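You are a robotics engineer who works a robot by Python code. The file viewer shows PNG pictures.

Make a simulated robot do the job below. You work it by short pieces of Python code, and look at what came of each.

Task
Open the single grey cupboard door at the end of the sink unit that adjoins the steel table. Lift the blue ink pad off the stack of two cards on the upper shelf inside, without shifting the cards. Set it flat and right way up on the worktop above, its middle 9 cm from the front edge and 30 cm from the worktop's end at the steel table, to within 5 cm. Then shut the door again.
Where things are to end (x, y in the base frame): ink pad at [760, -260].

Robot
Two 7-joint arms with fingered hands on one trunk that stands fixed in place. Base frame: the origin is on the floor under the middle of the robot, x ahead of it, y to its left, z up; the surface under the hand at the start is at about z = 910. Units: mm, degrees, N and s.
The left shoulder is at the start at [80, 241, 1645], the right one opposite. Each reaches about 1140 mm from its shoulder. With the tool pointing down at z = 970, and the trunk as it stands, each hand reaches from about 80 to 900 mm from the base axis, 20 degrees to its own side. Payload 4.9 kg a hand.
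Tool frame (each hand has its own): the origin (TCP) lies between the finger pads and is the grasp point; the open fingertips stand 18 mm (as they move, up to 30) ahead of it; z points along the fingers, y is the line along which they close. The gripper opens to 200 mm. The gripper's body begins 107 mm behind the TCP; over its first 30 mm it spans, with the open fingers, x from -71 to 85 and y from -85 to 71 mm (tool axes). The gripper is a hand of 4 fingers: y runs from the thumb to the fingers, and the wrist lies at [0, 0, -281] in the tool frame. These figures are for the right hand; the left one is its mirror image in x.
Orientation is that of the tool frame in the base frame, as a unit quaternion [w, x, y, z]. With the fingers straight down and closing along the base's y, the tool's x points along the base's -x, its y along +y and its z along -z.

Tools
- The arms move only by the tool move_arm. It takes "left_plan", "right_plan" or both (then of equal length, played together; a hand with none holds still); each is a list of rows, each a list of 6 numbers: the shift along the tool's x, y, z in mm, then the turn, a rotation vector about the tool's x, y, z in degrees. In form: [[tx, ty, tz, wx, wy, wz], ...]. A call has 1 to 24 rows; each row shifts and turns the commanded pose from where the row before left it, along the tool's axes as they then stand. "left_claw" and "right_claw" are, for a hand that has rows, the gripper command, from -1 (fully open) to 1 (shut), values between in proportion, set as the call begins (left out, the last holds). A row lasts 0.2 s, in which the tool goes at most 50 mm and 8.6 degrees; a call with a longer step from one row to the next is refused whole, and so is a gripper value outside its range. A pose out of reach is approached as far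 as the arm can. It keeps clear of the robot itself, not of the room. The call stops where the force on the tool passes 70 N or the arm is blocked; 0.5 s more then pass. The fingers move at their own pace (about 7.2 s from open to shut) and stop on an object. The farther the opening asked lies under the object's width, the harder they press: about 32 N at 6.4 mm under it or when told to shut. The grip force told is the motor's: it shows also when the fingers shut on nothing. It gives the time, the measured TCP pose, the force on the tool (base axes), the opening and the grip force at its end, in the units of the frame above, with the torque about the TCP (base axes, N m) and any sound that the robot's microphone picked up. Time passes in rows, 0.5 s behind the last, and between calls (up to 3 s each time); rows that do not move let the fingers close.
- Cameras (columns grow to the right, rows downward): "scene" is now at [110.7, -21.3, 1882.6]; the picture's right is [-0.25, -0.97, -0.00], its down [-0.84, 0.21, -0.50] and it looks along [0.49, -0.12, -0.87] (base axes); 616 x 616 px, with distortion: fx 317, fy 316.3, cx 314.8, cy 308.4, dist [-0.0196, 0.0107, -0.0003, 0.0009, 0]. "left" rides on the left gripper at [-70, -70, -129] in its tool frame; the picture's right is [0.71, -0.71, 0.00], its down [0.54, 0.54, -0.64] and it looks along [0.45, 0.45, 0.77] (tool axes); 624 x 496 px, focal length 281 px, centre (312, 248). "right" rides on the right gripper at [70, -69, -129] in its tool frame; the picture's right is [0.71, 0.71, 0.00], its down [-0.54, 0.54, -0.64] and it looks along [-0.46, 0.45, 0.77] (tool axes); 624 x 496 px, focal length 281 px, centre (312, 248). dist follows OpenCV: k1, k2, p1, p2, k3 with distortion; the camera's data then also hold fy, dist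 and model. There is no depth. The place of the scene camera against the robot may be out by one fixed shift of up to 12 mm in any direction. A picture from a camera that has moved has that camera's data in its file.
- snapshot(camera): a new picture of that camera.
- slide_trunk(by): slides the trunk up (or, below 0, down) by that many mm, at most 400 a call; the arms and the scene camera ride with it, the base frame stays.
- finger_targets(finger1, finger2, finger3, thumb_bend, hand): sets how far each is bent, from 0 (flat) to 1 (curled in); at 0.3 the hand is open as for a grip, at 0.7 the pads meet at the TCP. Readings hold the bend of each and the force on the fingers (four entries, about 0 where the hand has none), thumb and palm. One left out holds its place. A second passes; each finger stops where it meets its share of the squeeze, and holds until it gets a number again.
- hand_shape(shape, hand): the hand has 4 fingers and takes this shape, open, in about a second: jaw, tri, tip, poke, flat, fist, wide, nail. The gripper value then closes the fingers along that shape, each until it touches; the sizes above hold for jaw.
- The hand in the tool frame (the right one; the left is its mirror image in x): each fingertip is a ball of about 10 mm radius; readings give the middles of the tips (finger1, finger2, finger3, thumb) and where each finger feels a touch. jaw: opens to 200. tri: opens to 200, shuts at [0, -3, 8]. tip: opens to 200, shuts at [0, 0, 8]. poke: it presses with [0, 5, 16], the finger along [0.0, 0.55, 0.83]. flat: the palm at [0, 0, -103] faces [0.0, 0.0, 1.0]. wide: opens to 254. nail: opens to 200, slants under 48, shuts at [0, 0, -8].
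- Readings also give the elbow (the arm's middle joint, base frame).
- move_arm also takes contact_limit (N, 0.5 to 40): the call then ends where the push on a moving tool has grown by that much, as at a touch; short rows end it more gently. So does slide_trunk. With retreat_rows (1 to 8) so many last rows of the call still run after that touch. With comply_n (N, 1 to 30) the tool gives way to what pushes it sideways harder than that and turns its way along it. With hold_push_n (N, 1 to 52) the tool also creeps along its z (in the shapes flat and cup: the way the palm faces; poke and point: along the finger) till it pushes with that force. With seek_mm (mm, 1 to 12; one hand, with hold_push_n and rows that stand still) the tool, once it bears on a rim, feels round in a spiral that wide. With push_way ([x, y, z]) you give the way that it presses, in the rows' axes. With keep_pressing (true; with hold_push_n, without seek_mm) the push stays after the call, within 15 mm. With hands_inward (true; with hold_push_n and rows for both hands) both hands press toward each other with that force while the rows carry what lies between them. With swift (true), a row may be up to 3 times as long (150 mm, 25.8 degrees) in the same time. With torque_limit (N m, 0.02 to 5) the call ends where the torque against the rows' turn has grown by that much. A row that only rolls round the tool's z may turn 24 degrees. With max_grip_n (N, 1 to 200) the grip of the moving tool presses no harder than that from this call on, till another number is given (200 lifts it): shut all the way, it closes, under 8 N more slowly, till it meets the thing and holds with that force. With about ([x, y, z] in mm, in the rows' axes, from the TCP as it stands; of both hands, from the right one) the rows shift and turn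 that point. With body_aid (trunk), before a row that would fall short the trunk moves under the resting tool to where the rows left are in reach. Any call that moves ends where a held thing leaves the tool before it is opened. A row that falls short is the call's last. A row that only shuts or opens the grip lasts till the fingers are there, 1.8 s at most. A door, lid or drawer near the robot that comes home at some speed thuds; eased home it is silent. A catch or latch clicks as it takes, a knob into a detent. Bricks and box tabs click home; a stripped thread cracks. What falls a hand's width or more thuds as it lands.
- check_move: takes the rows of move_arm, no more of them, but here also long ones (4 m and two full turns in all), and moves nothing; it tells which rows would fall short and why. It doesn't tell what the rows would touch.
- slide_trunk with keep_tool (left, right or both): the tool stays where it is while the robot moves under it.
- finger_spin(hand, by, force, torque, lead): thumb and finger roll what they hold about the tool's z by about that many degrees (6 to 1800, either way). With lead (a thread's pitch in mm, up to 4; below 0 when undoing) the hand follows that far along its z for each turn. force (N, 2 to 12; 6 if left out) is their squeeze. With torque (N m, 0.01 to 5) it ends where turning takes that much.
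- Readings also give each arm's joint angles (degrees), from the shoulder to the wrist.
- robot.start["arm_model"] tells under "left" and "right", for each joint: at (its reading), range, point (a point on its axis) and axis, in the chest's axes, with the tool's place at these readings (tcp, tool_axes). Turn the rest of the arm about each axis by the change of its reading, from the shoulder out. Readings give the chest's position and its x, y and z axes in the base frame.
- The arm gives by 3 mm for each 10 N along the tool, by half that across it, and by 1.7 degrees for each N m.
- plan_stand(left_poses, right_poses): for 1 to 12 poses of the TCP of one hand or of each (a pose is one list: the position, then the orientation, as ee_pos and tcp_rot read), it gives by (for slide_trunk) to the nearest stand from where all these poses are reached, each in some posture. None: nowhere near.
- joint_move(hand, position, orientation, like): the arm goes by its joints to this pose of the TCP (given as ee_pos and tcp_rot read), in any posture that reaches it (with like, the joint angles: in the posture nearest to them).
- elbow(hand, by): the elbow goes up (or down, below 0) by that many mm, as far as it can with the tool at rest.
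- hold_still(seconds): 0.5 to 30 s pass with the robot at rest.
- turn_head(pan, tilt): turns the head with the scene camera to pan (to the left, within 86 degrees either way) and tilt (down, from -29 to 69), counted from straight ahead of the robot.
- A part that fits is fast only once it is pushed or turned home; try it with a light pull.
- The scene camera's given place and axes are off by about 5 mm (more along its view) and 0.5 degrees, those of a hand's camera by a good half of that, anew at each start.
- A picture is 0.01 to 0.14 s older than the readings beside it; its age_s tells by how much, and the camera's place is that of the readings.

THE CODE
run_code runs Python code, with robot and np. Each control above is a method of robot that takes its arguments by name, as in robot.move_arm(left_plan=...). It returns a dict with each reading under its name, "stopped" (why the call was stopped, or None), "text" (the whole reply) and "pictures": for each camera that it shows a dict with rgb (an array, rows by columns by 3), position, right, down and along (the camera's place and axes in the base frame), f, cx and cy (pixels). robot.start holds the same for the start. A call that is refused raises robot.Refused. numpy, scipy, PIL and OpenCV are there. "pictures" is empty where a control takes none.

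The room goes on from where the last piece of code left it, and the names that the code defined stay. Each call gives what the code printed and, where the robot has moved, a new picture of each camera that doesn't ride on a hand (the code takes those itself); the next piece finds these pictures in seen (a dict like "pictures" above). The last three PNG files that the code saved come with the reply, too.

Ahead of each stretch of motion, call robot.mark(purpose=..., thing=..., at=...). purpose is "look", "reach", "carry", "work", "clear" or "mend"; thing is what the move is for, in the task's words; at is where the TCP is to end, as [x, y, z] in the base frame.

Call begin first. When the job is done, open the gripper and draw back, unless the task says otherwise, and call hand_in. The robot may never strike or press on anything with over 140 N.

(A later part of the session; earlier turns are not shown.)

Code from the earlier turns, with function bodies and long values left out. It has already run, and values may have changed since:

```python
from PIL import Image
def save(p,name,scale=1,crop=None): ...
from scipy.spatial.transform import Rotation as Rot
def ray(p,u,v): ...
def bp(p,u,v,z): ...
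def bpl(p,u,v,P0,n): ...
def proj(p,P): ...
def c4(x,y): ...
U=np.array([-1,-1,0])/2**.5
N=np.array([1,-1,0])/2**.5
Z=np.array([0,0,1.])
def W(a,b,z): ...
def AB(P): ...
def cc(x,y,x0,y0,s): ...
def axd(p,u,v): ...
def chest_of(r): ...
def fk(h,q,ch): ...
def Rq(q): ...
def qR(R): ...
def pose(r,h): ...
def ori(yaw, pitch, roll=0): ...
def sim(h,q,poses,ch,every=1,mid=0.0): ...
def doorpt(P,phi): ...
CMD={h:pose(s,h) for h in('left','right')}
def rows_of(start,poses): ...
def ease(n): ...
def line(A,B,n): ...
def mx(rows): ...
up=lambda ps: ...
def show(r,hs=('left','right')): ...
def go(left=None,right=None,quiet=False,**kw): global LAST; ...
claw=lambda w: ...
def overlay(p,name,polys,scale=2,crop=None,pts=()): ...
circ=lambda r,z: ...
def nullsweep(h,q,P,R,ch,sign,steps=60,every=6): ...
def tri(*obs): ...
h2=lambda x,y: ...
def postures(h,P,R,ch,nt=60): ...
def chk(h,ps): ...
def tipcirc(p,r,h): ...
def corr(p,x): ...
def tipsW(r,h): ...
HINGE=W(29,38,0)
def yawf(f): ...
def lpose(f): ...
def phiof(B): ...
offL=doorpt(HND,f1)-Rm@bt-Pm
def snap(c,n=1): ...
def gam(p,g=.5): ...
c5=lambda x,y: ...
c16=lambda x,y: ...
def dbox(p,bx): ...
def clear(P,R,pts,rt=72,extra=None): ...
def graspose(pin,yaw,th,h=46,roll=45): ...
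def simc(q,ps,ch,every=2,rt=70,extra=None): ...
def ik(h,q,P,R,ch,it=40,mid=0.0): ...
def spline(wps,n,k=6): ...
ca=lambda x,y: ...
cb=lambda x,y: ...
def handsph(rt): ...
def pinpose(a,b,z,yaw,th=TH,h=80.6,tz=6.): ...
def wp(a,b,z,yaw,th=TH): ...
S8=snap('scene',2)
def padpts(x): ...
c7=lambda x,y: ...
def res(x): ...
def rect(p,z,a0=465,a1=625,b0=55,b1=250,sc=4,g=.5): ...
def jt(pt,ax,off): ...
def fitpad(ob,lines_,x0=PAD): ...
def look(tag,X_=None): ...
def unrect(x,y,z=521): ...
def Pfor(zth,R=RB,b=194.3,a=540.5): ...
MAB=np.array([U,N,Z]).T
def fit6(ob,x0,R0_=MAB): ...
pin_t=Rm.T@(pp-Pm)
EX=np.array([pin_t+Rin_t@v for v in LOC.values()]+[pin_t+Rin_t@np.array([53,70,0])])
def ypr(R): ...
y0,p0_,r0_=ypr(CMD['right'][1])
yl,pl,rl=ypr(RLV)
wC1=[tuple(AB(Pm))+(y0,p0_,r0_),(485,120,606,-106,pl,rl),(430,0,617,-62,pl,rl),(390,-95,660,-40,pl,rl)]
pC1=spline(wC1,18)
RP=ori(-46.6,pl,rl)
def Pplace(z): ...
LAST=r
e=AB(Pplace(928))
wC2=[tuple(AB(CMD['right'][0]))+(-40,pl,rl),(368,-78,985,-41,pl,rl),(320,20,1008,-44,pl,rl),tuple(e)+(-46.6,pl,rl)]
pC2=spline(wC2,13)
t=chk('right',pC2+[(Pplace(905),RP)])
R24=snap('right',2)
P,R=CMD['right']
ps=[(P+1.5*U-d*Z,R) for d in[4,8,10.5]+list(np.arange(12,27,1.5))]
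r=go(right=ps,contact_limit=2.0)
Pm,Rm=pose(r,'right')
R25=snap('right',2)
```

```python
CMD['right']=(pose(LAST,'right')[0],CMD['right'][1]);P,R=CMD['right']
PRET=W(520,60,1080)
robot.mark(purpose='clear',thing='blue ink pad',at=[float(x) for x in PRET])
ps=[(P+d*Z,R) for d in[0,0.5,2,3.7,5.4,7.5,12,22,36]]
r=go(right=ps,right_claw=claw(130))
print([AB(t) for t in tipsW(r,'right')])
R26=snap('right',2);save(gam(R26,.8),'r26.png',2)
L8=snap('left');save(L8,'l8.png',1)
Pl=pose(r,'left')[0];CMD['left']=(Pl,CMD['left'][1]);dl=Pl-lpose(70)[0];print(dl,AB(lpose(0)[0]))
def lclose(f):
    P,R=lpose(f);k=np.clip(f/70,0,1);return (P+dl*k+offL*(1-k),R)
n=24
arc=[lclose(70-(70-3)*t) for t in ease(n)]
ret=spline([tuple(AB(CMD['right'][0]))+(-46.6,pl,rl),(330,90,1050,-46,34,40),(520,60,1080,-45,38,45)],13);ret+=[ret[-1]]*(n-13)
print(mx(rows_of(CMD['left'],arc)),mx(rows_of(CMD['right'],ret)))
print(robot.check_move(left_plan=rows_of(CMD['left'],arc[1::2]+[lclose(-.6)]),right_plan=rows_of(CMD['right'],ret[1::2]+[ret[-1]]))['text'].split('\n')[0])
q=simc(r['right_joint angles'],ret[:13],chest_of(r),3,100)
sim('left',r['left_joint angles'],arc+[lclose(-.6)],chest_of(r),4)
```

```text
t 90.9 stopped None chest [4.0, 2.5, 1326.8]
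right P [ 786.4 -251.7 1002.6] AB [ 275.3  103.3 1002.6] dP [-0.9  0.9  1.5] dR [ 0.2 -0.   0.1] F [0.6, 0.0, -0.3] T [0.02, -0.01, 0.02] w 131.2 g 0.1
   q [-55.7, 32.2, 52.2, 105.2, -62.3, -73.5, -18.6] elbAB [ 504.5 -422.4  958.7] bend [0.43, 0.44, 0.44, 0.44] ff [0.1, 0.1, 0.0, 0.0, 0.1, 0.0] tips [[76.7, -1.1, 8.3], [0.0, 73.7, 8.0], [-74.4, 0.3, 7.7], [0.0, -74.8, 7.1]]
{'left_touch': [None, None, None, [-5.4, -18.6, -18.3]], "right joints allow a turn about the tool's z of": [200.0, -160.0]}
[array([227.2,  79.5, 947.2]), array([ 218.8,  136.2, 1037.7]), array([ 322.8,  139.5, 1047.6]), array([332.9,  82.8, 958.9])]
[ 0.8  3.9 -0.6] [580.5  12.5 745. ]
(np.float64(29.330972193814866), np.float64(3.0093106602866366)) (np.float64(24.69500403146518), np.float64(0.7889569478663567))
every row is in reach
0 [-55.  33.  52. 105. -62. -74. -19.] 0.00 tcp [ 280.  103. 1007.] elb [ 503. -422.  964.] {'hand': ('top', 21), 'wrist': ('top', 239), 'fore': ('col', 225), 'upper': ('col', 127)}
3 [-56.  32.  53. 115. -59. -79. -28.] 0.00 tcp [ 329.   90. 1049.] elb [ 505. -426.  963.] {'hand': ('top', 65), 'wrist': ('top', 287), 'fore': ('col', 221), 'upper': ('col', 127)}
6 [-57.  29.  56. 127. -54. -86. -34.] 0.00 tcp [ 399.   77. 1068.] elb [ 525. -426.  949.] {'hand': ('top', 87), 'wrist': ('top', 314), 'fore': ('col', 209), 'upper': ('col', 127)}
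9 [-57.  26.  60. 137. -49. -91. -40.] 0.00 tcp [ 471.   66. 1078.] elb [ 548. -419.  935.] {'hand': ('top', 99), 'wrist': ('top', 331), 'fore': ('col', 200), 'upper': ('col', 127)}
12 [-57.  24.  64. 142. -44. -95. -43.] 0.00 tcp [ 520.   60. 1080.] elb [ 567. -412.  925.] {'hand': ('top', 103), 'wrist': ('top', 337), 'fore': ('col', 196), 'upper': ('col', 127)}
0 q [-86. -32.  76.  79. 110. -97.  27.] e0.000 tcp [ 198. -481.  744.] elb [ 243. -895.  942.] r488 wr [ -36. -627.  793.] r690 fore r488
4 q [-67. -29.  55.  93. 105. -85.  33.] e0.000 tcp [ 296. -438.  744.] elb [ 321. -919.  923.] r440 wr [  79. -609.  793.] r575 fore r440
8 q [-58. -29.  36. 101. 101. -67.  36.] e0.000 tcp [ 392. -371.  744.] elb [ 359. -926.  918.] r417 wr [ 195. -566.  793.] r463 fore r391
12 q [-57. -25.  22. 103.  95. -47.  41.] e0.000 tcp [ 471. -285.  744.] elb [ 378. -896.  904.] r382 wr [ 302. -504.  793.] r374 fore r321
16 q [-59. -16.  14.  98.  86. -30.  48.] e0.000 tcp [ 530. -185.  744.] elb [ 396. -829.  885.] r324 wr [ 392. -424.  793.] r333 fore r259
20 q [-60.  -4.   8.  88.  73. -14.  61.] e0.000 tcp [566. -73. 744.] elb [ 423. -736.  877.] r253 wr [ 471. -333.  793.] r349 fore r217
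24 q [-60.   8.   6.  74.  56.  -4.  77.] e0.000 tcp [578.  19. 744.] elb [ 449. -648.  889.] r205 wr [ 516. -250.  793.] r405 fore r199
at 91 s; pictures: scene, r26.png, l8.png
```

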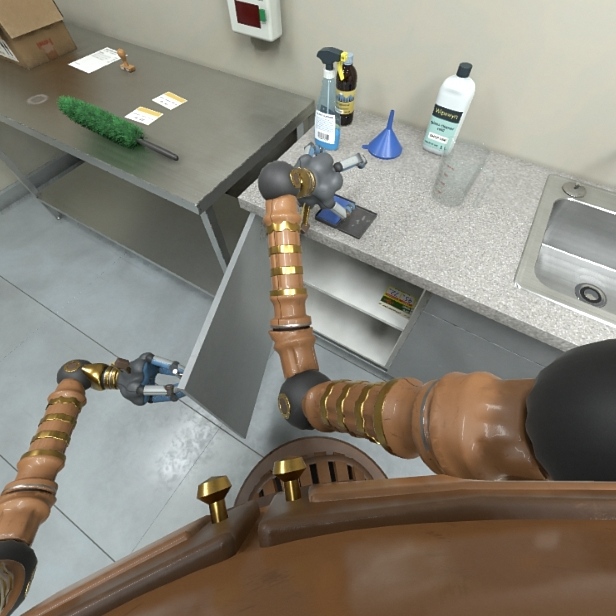

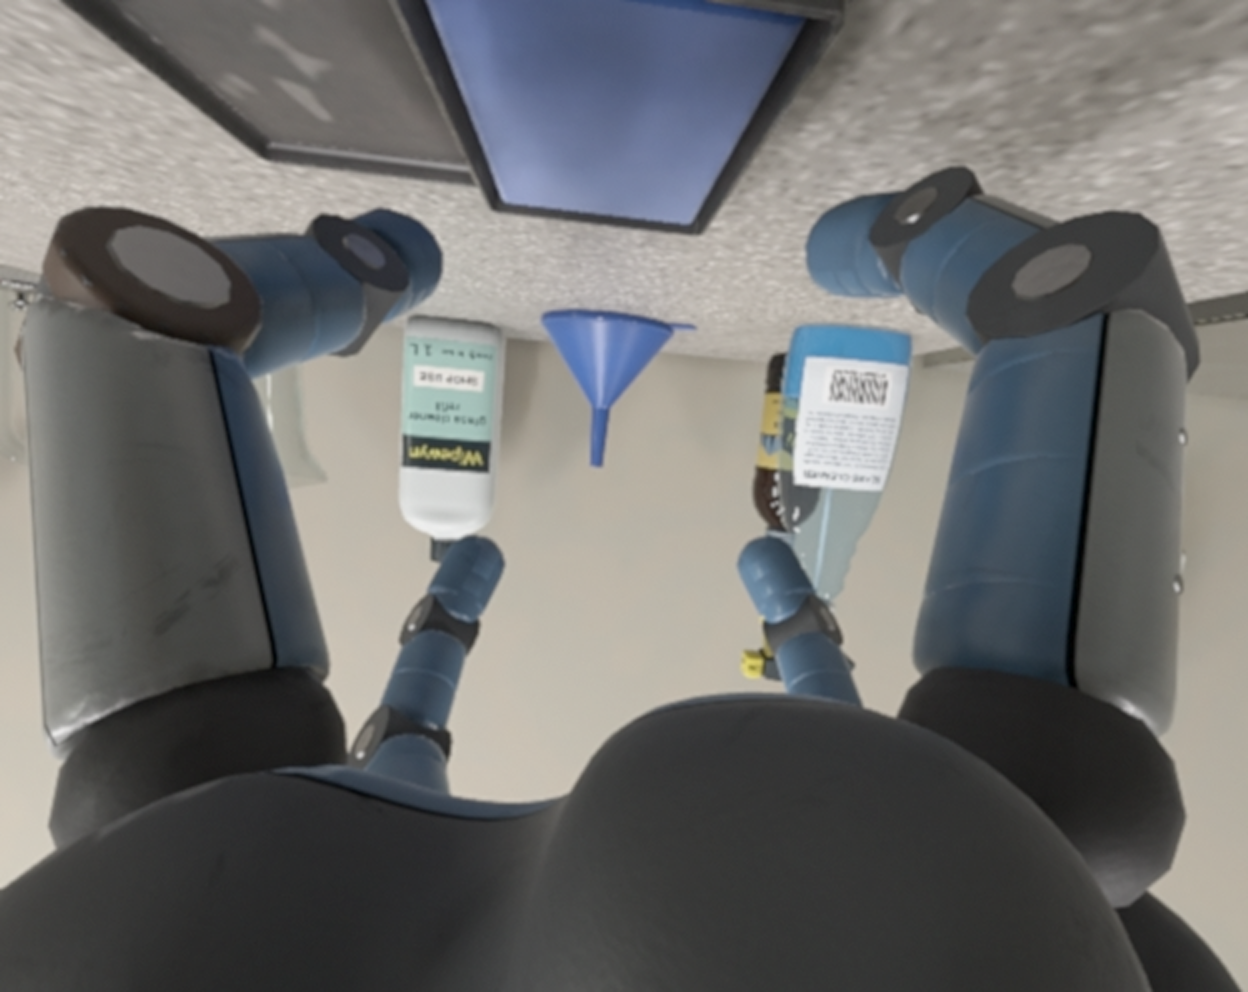

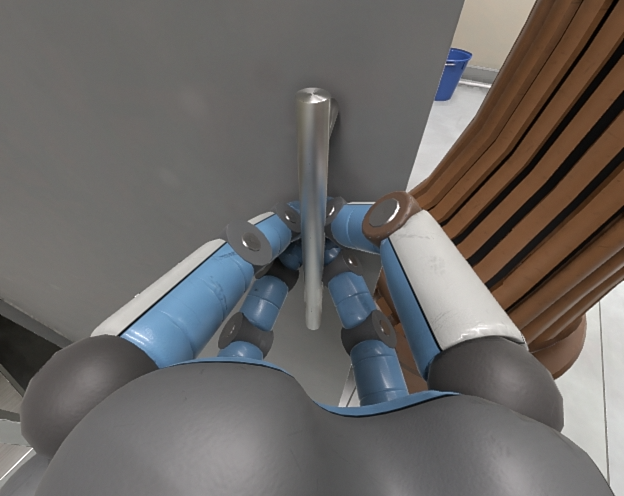

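```python
pp,Rp,c=fit6([(R26,k,h2(*u),1) for k,u in dict(blt=(840,26),frt=(493,210),brt=(700,235),lfr=(264,159),lbr=(478,186)).items()],W(312,90,913),Rot.from_euler('z',90,degrees=True).as_matrix()@MAB)
print('pad',AB(pp),pp,Rp[:,2]*100,c)
chn=chest_of(LAST);ql=LAST['left_joint angles'];LF=[]
for P_,R_ in arc+[lclose(-.6)]:
    ql,e,pts=ik('left',ql,P_,R_,chn);LF+=[pts[3]+(pts[5]-pts[3])*t for t in np.linspace(0,1,12)]
LF=np.array(LF)
w0=tuple(AB(CMD['right'][0]))+(-46.6,pl,rl)
for end in[(290,80,1130,-46,36,42),(420,80,1130,-20,45,45),(450,90,1120,-5,55,45),(400,80,1150,-45,45,45)]:
    ret=spline([w0,end],10);q=sim('right',LAST['right_joint angles'],ret,chn,0);pts=fk('right',q,chn)[2]
    print(end,q.round(0),AB(pts[3]),np.linalg.norm(LF-pts[3],axis=1).min(),np.linalg.norm((pts[3]-HINGE)[:2]))
```

```text
pad [322.6  84.3 914.6] [ 739.5 -271.8  914.6] [  2.3  -1.6 100. ] 11.015819125590612
(290, 80, 1130, -46, 36, 42) [-53.  44.  49. 112. -66. -83. -31.] [ 434.  -425.9 1025.8] 190.43324042693627 615.8093358051841
(420, 80, 1130, -20, 45, 45) [ -42.   41.   55.  135.  -34. -105.  -70.] [ 455.  -358.5 1007.8] 187.035773987759 582.0274350627244
(450, 90, 1120, -5, 55, 45) [ -37.   56.   64.  131.  -38. -115. -100.] [ 395.2 -317.  1091.9] 291.49172539175044 510.05803208853285
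(400, 80, 1150, -45, 45, 45) [-49.  47.  52. 126. -61. -95. -47.] [ 418.5 -399.  1043.4] 217.9695442625036 585.4564526010483
at 91 s; pictures: none, as the robot has not moved
```

```python
ret=spline([w0,(300,92,1080,-46,37,41),(400,70,1150,-45,45,45)],10);ret+=[ret[-1]]*(n-10)
t=robot.check_move(left_plan=rows_of(CMD['left'],arc),right_plan=rows_of(CMD['right'],ret))['text'].split('\n')[0];print(t)
if t.startswith('every'):
    robot.mark(purpose='work',thing='grey cupboard door (push shut)',at=[float(x) for x in lclose(0)[0]])
    r=go(left=arc,right=ret,right_claw=-1)
    L9=snap('left');save(L9,'l9.png',2)
```

```text
every row is in reach
t 96.8 stopped None chest [4.3, -0.2, 1325.3]
left P [ 491.  -383.6  748.7] AB [577.4 -12.3 748.7] dP [ 0.5 -3.9  4.6] dR [-0.3 -0.2 -0.1] F [0.3, -5.0, 0.3] T [0.01, -0.04, 0.03] w 0.2 g 30.3
   q [-60.1, 2.9, 5.1, 81.0, 50.8, -5.3, 83.3] elbAB [ 439.3 -681.2  881.7] bend [0.7, 0.69, 0.7, 0.69] ff [0.0, 0.0, 0.0, 0.1, 0.0, 0.1] tips [[-5.2, -0.3, 10.0], [3.7, 9.2, 9.3], [8.3, -1.8, 9.3], [0.2, -11.9, 8.0]]
right P [ 674.5 -317.1 1149.2] AB [ 400.6   70.4 1149.2] dP [-0.2 -0.8 -0.8] dR [ 0.1 -0.4  0.3] F [-0.5, 0.2, 0.3] T [0.03, 0.0, 0.02] w 199.5 g 0.1
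   q [-51.3, 47.2, 51.9, 127.9, -62.2, -95.6, -47.9] elbAB [ 419.9 -410.7 1039.9] bend [0.3, 0.3, 0.3, 0.29] ff [0.1, 0.0, 0.0, 0.1, 0.1, 0.1] tips [[110.6, 0.4, 8.3], [-0.5, 109.8, 8.8], [-110.0, 0.4, 7.9], [0.0, -110.2, 7.8]]
{"left joints allow a turn about the tool's z of": [360.0, -110.0], "right joints allow a turn about the tool's z of": [230.0, -130.0]}
at 97 s; pictures: scene, l9.png
```

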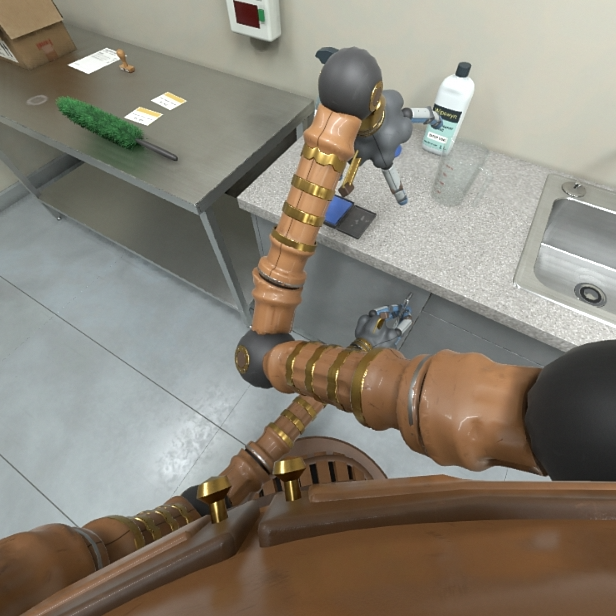

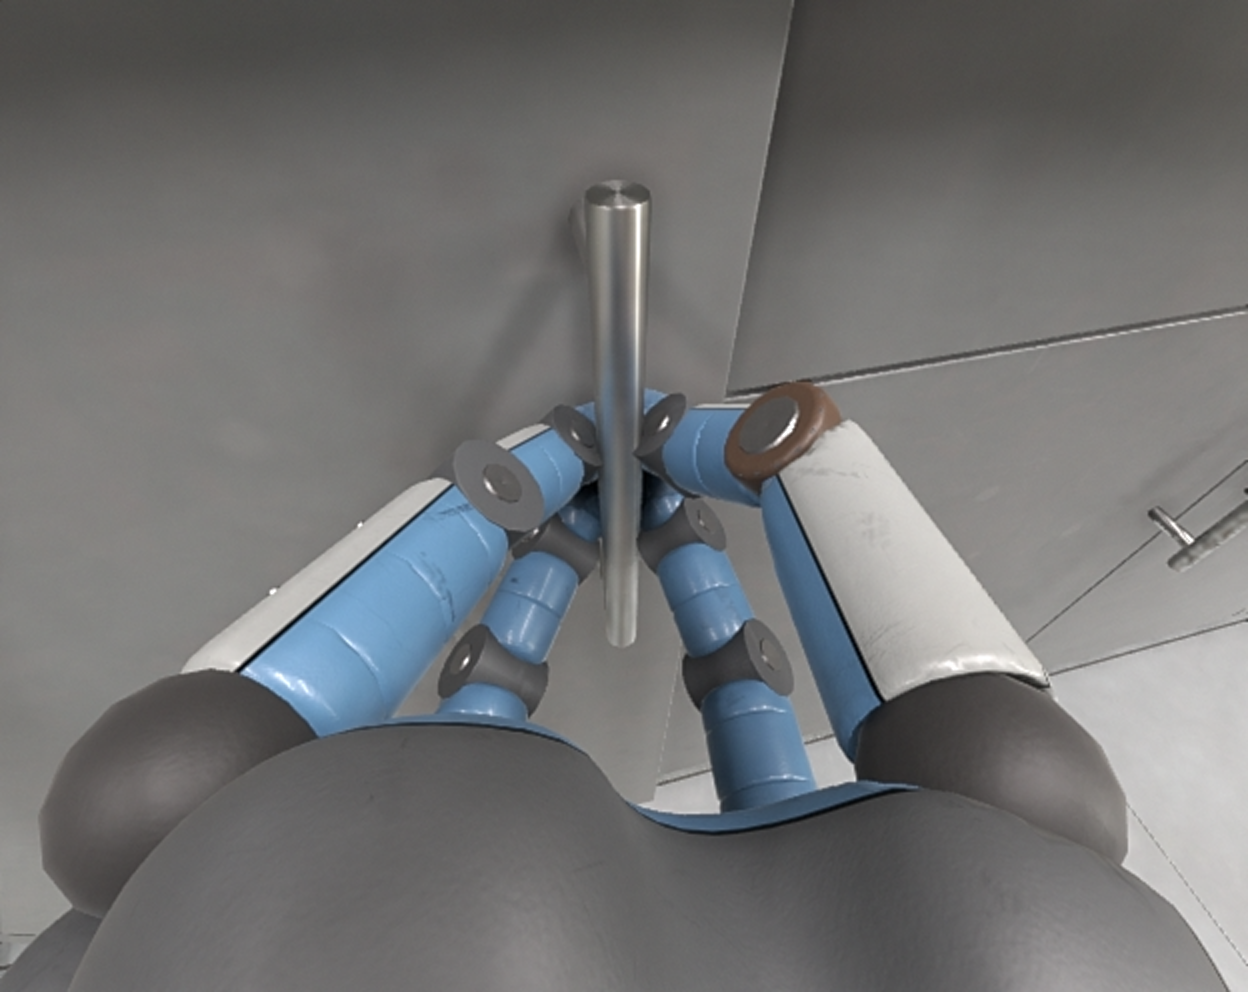

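```python
CMD['left']=(pose(LAST,'left')[0],CMD['left'][1]);P,R=CMD['left']
print(AB(bp(L9,*h2(618,193),827.5)))
ps=[(P+d*N+d/30*3.5*U,ori(yawf(3)+d/30*2,10,-45)) for d in[5,11,16,20,23,25.5,27.5,29,30]]
t=chk('left',ps);print(t)
r=go(left=ps,contact_limit=7)
L10=snap('left');overlay(L10,'l10.png',[([W(579,-2,z) for z in(660.5,827.5)],(255,0,0))])
```

```text
[577.9 -22.7 827.5]
every row is in reach
t 99.2 stopped None chest [3.9, 0.2, 1325.3]
left P [ 509.8 -403.4  746.1] AB [578.1  15.  746.1] dP [ 0.1  3.9 -2.6] dR [-0.  -0.2 -0. ] F [-3.8, 1.0, 0.1] T [0.04, -0.03, 0.01] w 0.2 g 27.0
   q [-67.2, 6.7, 12.7, 76.5, 40.8, -3.6, 92.2] elbAB [ 452.6 -657.7  887.8] bend [0.7, 0.69, 0.69, 0.69] ff [0.0, 0.0, 0.0, 0.0, 1.6, 0.0] tips [[-5.2, -0.3, 10.0], [3.9, 11.3, 9.8], [8.3, -1.8, 9.3], [0.7, -12.5, 7.4]]
{'left_touch': [None, None, None, [-6.2, -19.8, -16.3]], "left joints allow a turn about the tool's z of": [360.0, -120.0], 'heard': 'click'}
at 99 s; pictures: scene, l10.png
```

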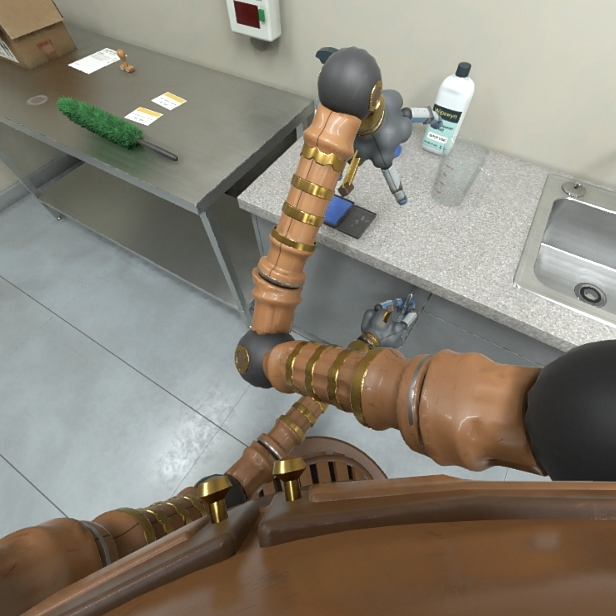

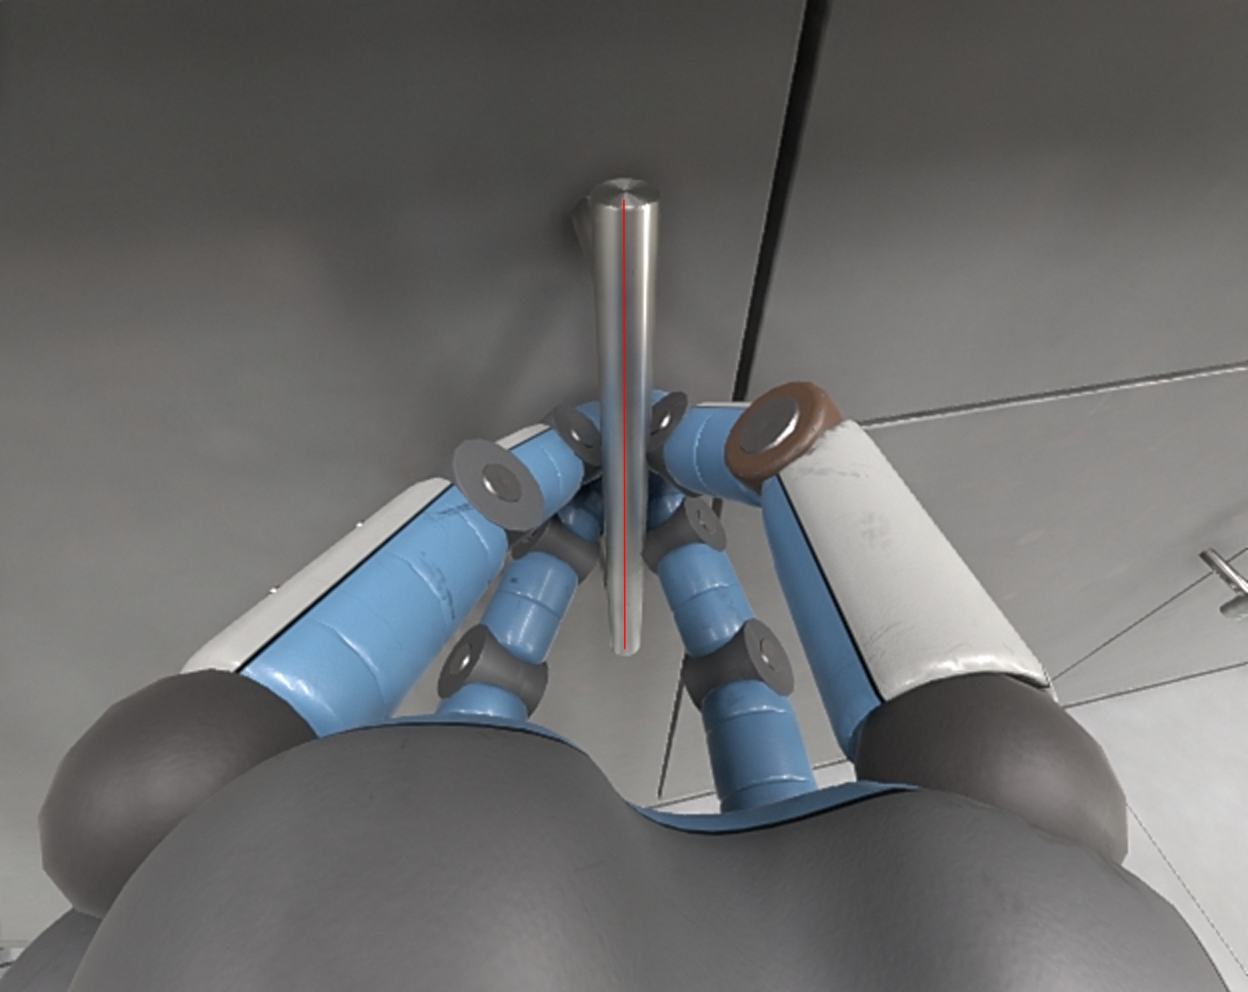

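```python
CMD['left']=(pose(LAST,'left')[0],CMD['left'][1]);P,R=CMD['left']
ds=[0.3,0.6,1,1.5,2.5,4,5.5,7,9,13,21,35,55,80,105,130,148,158]
ps=[(P-d*R[:,2]+min(i+1,3)*.6*U,R) for i,d in enumerate(ds)]
t=chk('left',ps);print(t)
if t.startswith('every'):
    robot.mark(purpose='clear',thing='handle of the grey cupboard door',at=[float(x) for x in ps[-1][0]])
    r=go(left=ps,left_claw=-1)
    L11=snap('left',2);overlay(L11,'l11.png',[([W(579,-2,z) for z in(660.5,827.5)],(255,0,0))])
    S30=snap('scene',3);overlay(S30,'s30.png',[([np.array([760+50*np.cos(a),-260+50*np.sin(a),918]) for a in np.linspace(0,6.3,40)],(255,255,0))],4,(220,40,520,330),pts=[(np.array([760,-260,918]),(255,0,0))])
```

```text
every row is in reach
t 105.0 stopped None chest [2.9, -0.1, 1325.8]
left P [ 424.  -274.   773.5] AB [ 547.3 -137.2  773.5] dP [-0.1 -0.  -0. ] dR [-0.2 -0.3  0.1] F [0.4, -0.3, -0.1] T [0.0, 0.03, -0.02] w 198.8 g 0.1
   q [-68.0, -14.4, 9.0, 101.4, -14.5, -7.1, 151.7] elbAB [ 395.9 -810.6  882.6] bend [0.3, 0.3, 0.3, 0.3] ff [0.0, 0.0, 0.1, 0.1, 0.1, 0.1] tips [[-109.3, 0.3, 7.5], [-0.2, 110.0, 8.1], [109.4, 0.3, 7.2], [1.0, -110.2, 8.3]]
{"left joints allow a turn about the tool's z of": [360.0, -110.0]}
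at 105 s; pictures: scene, l11.png, s30.png
```

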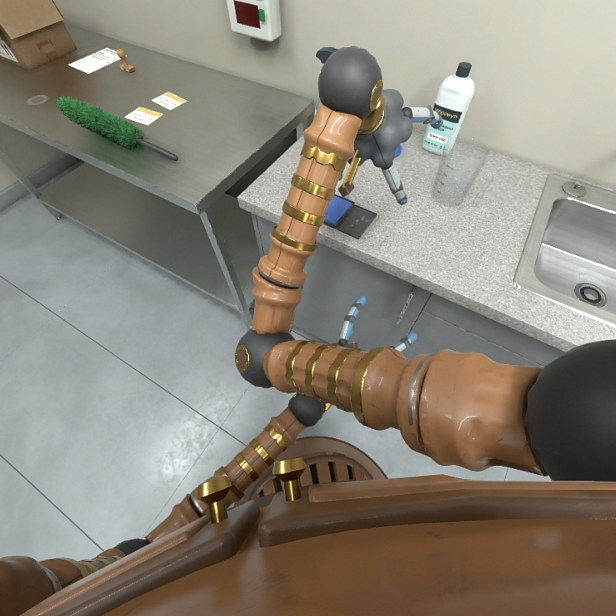

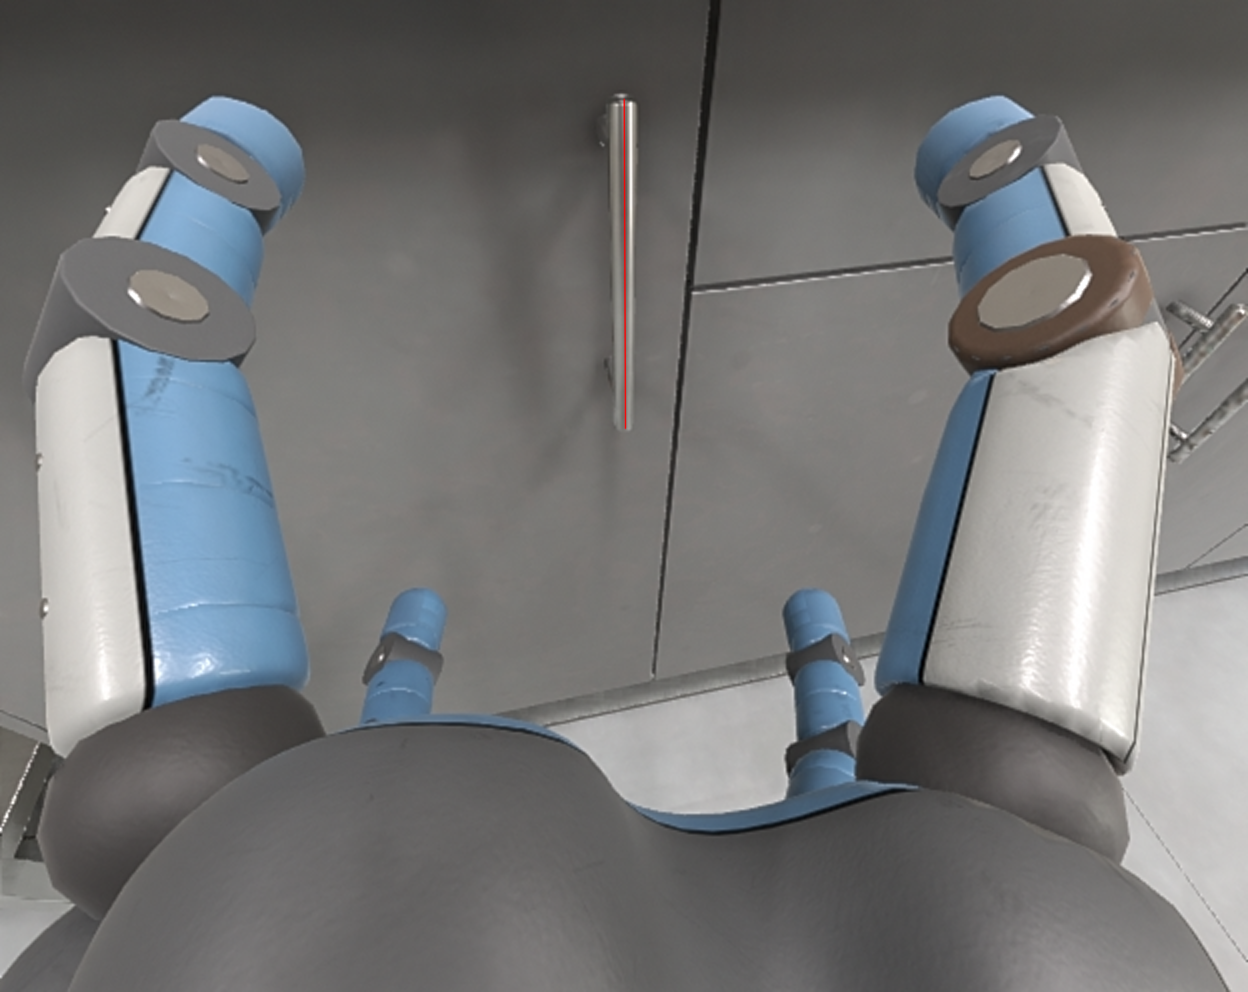

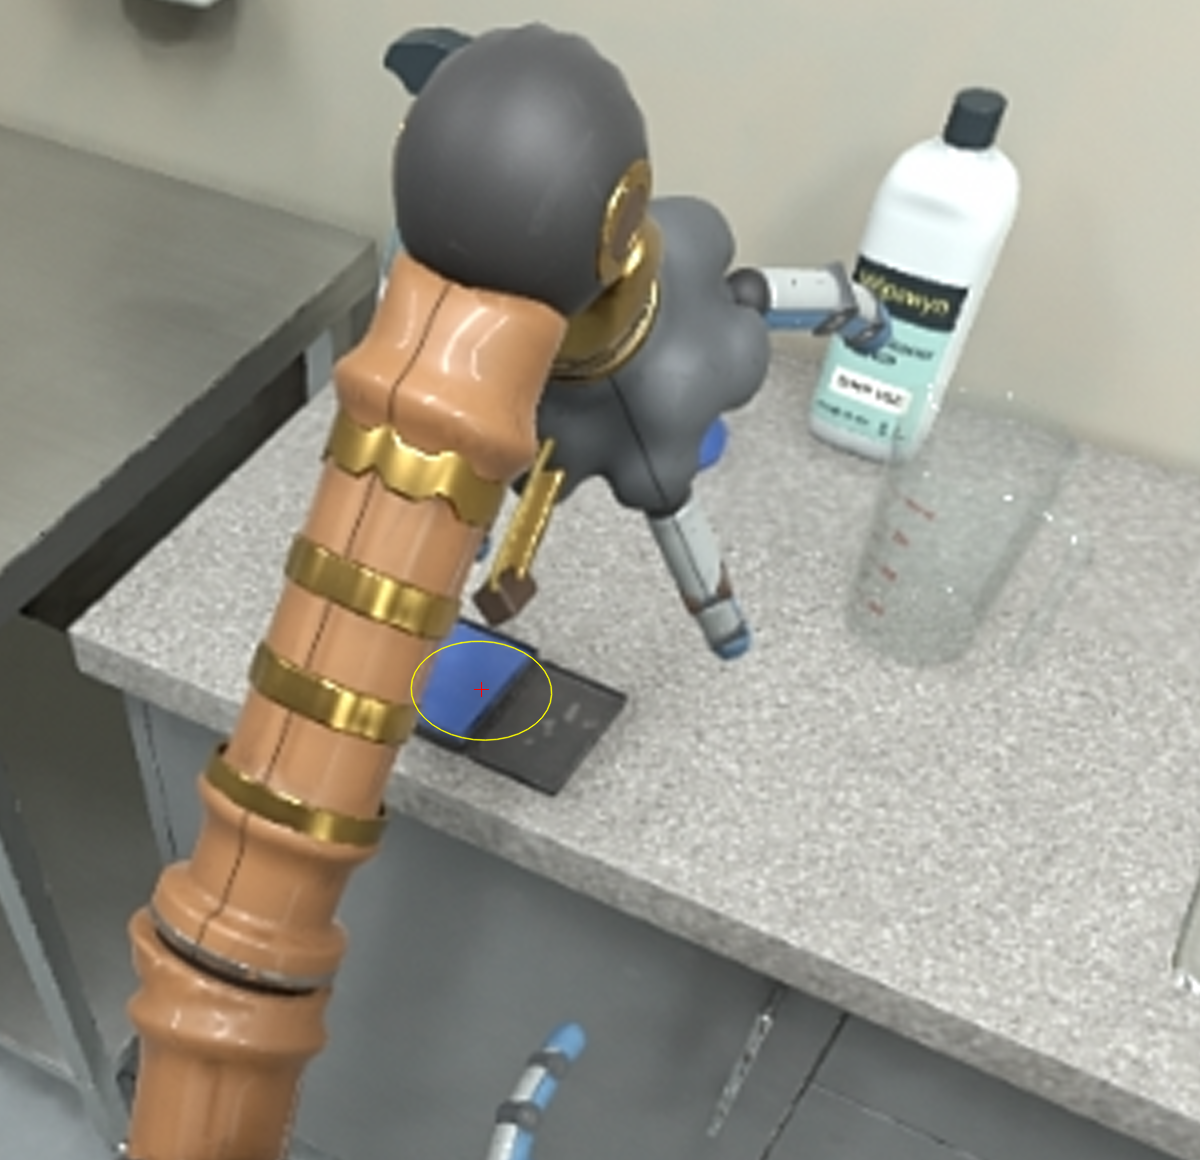

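Request:
hand_in()

```text
Handed in.
```

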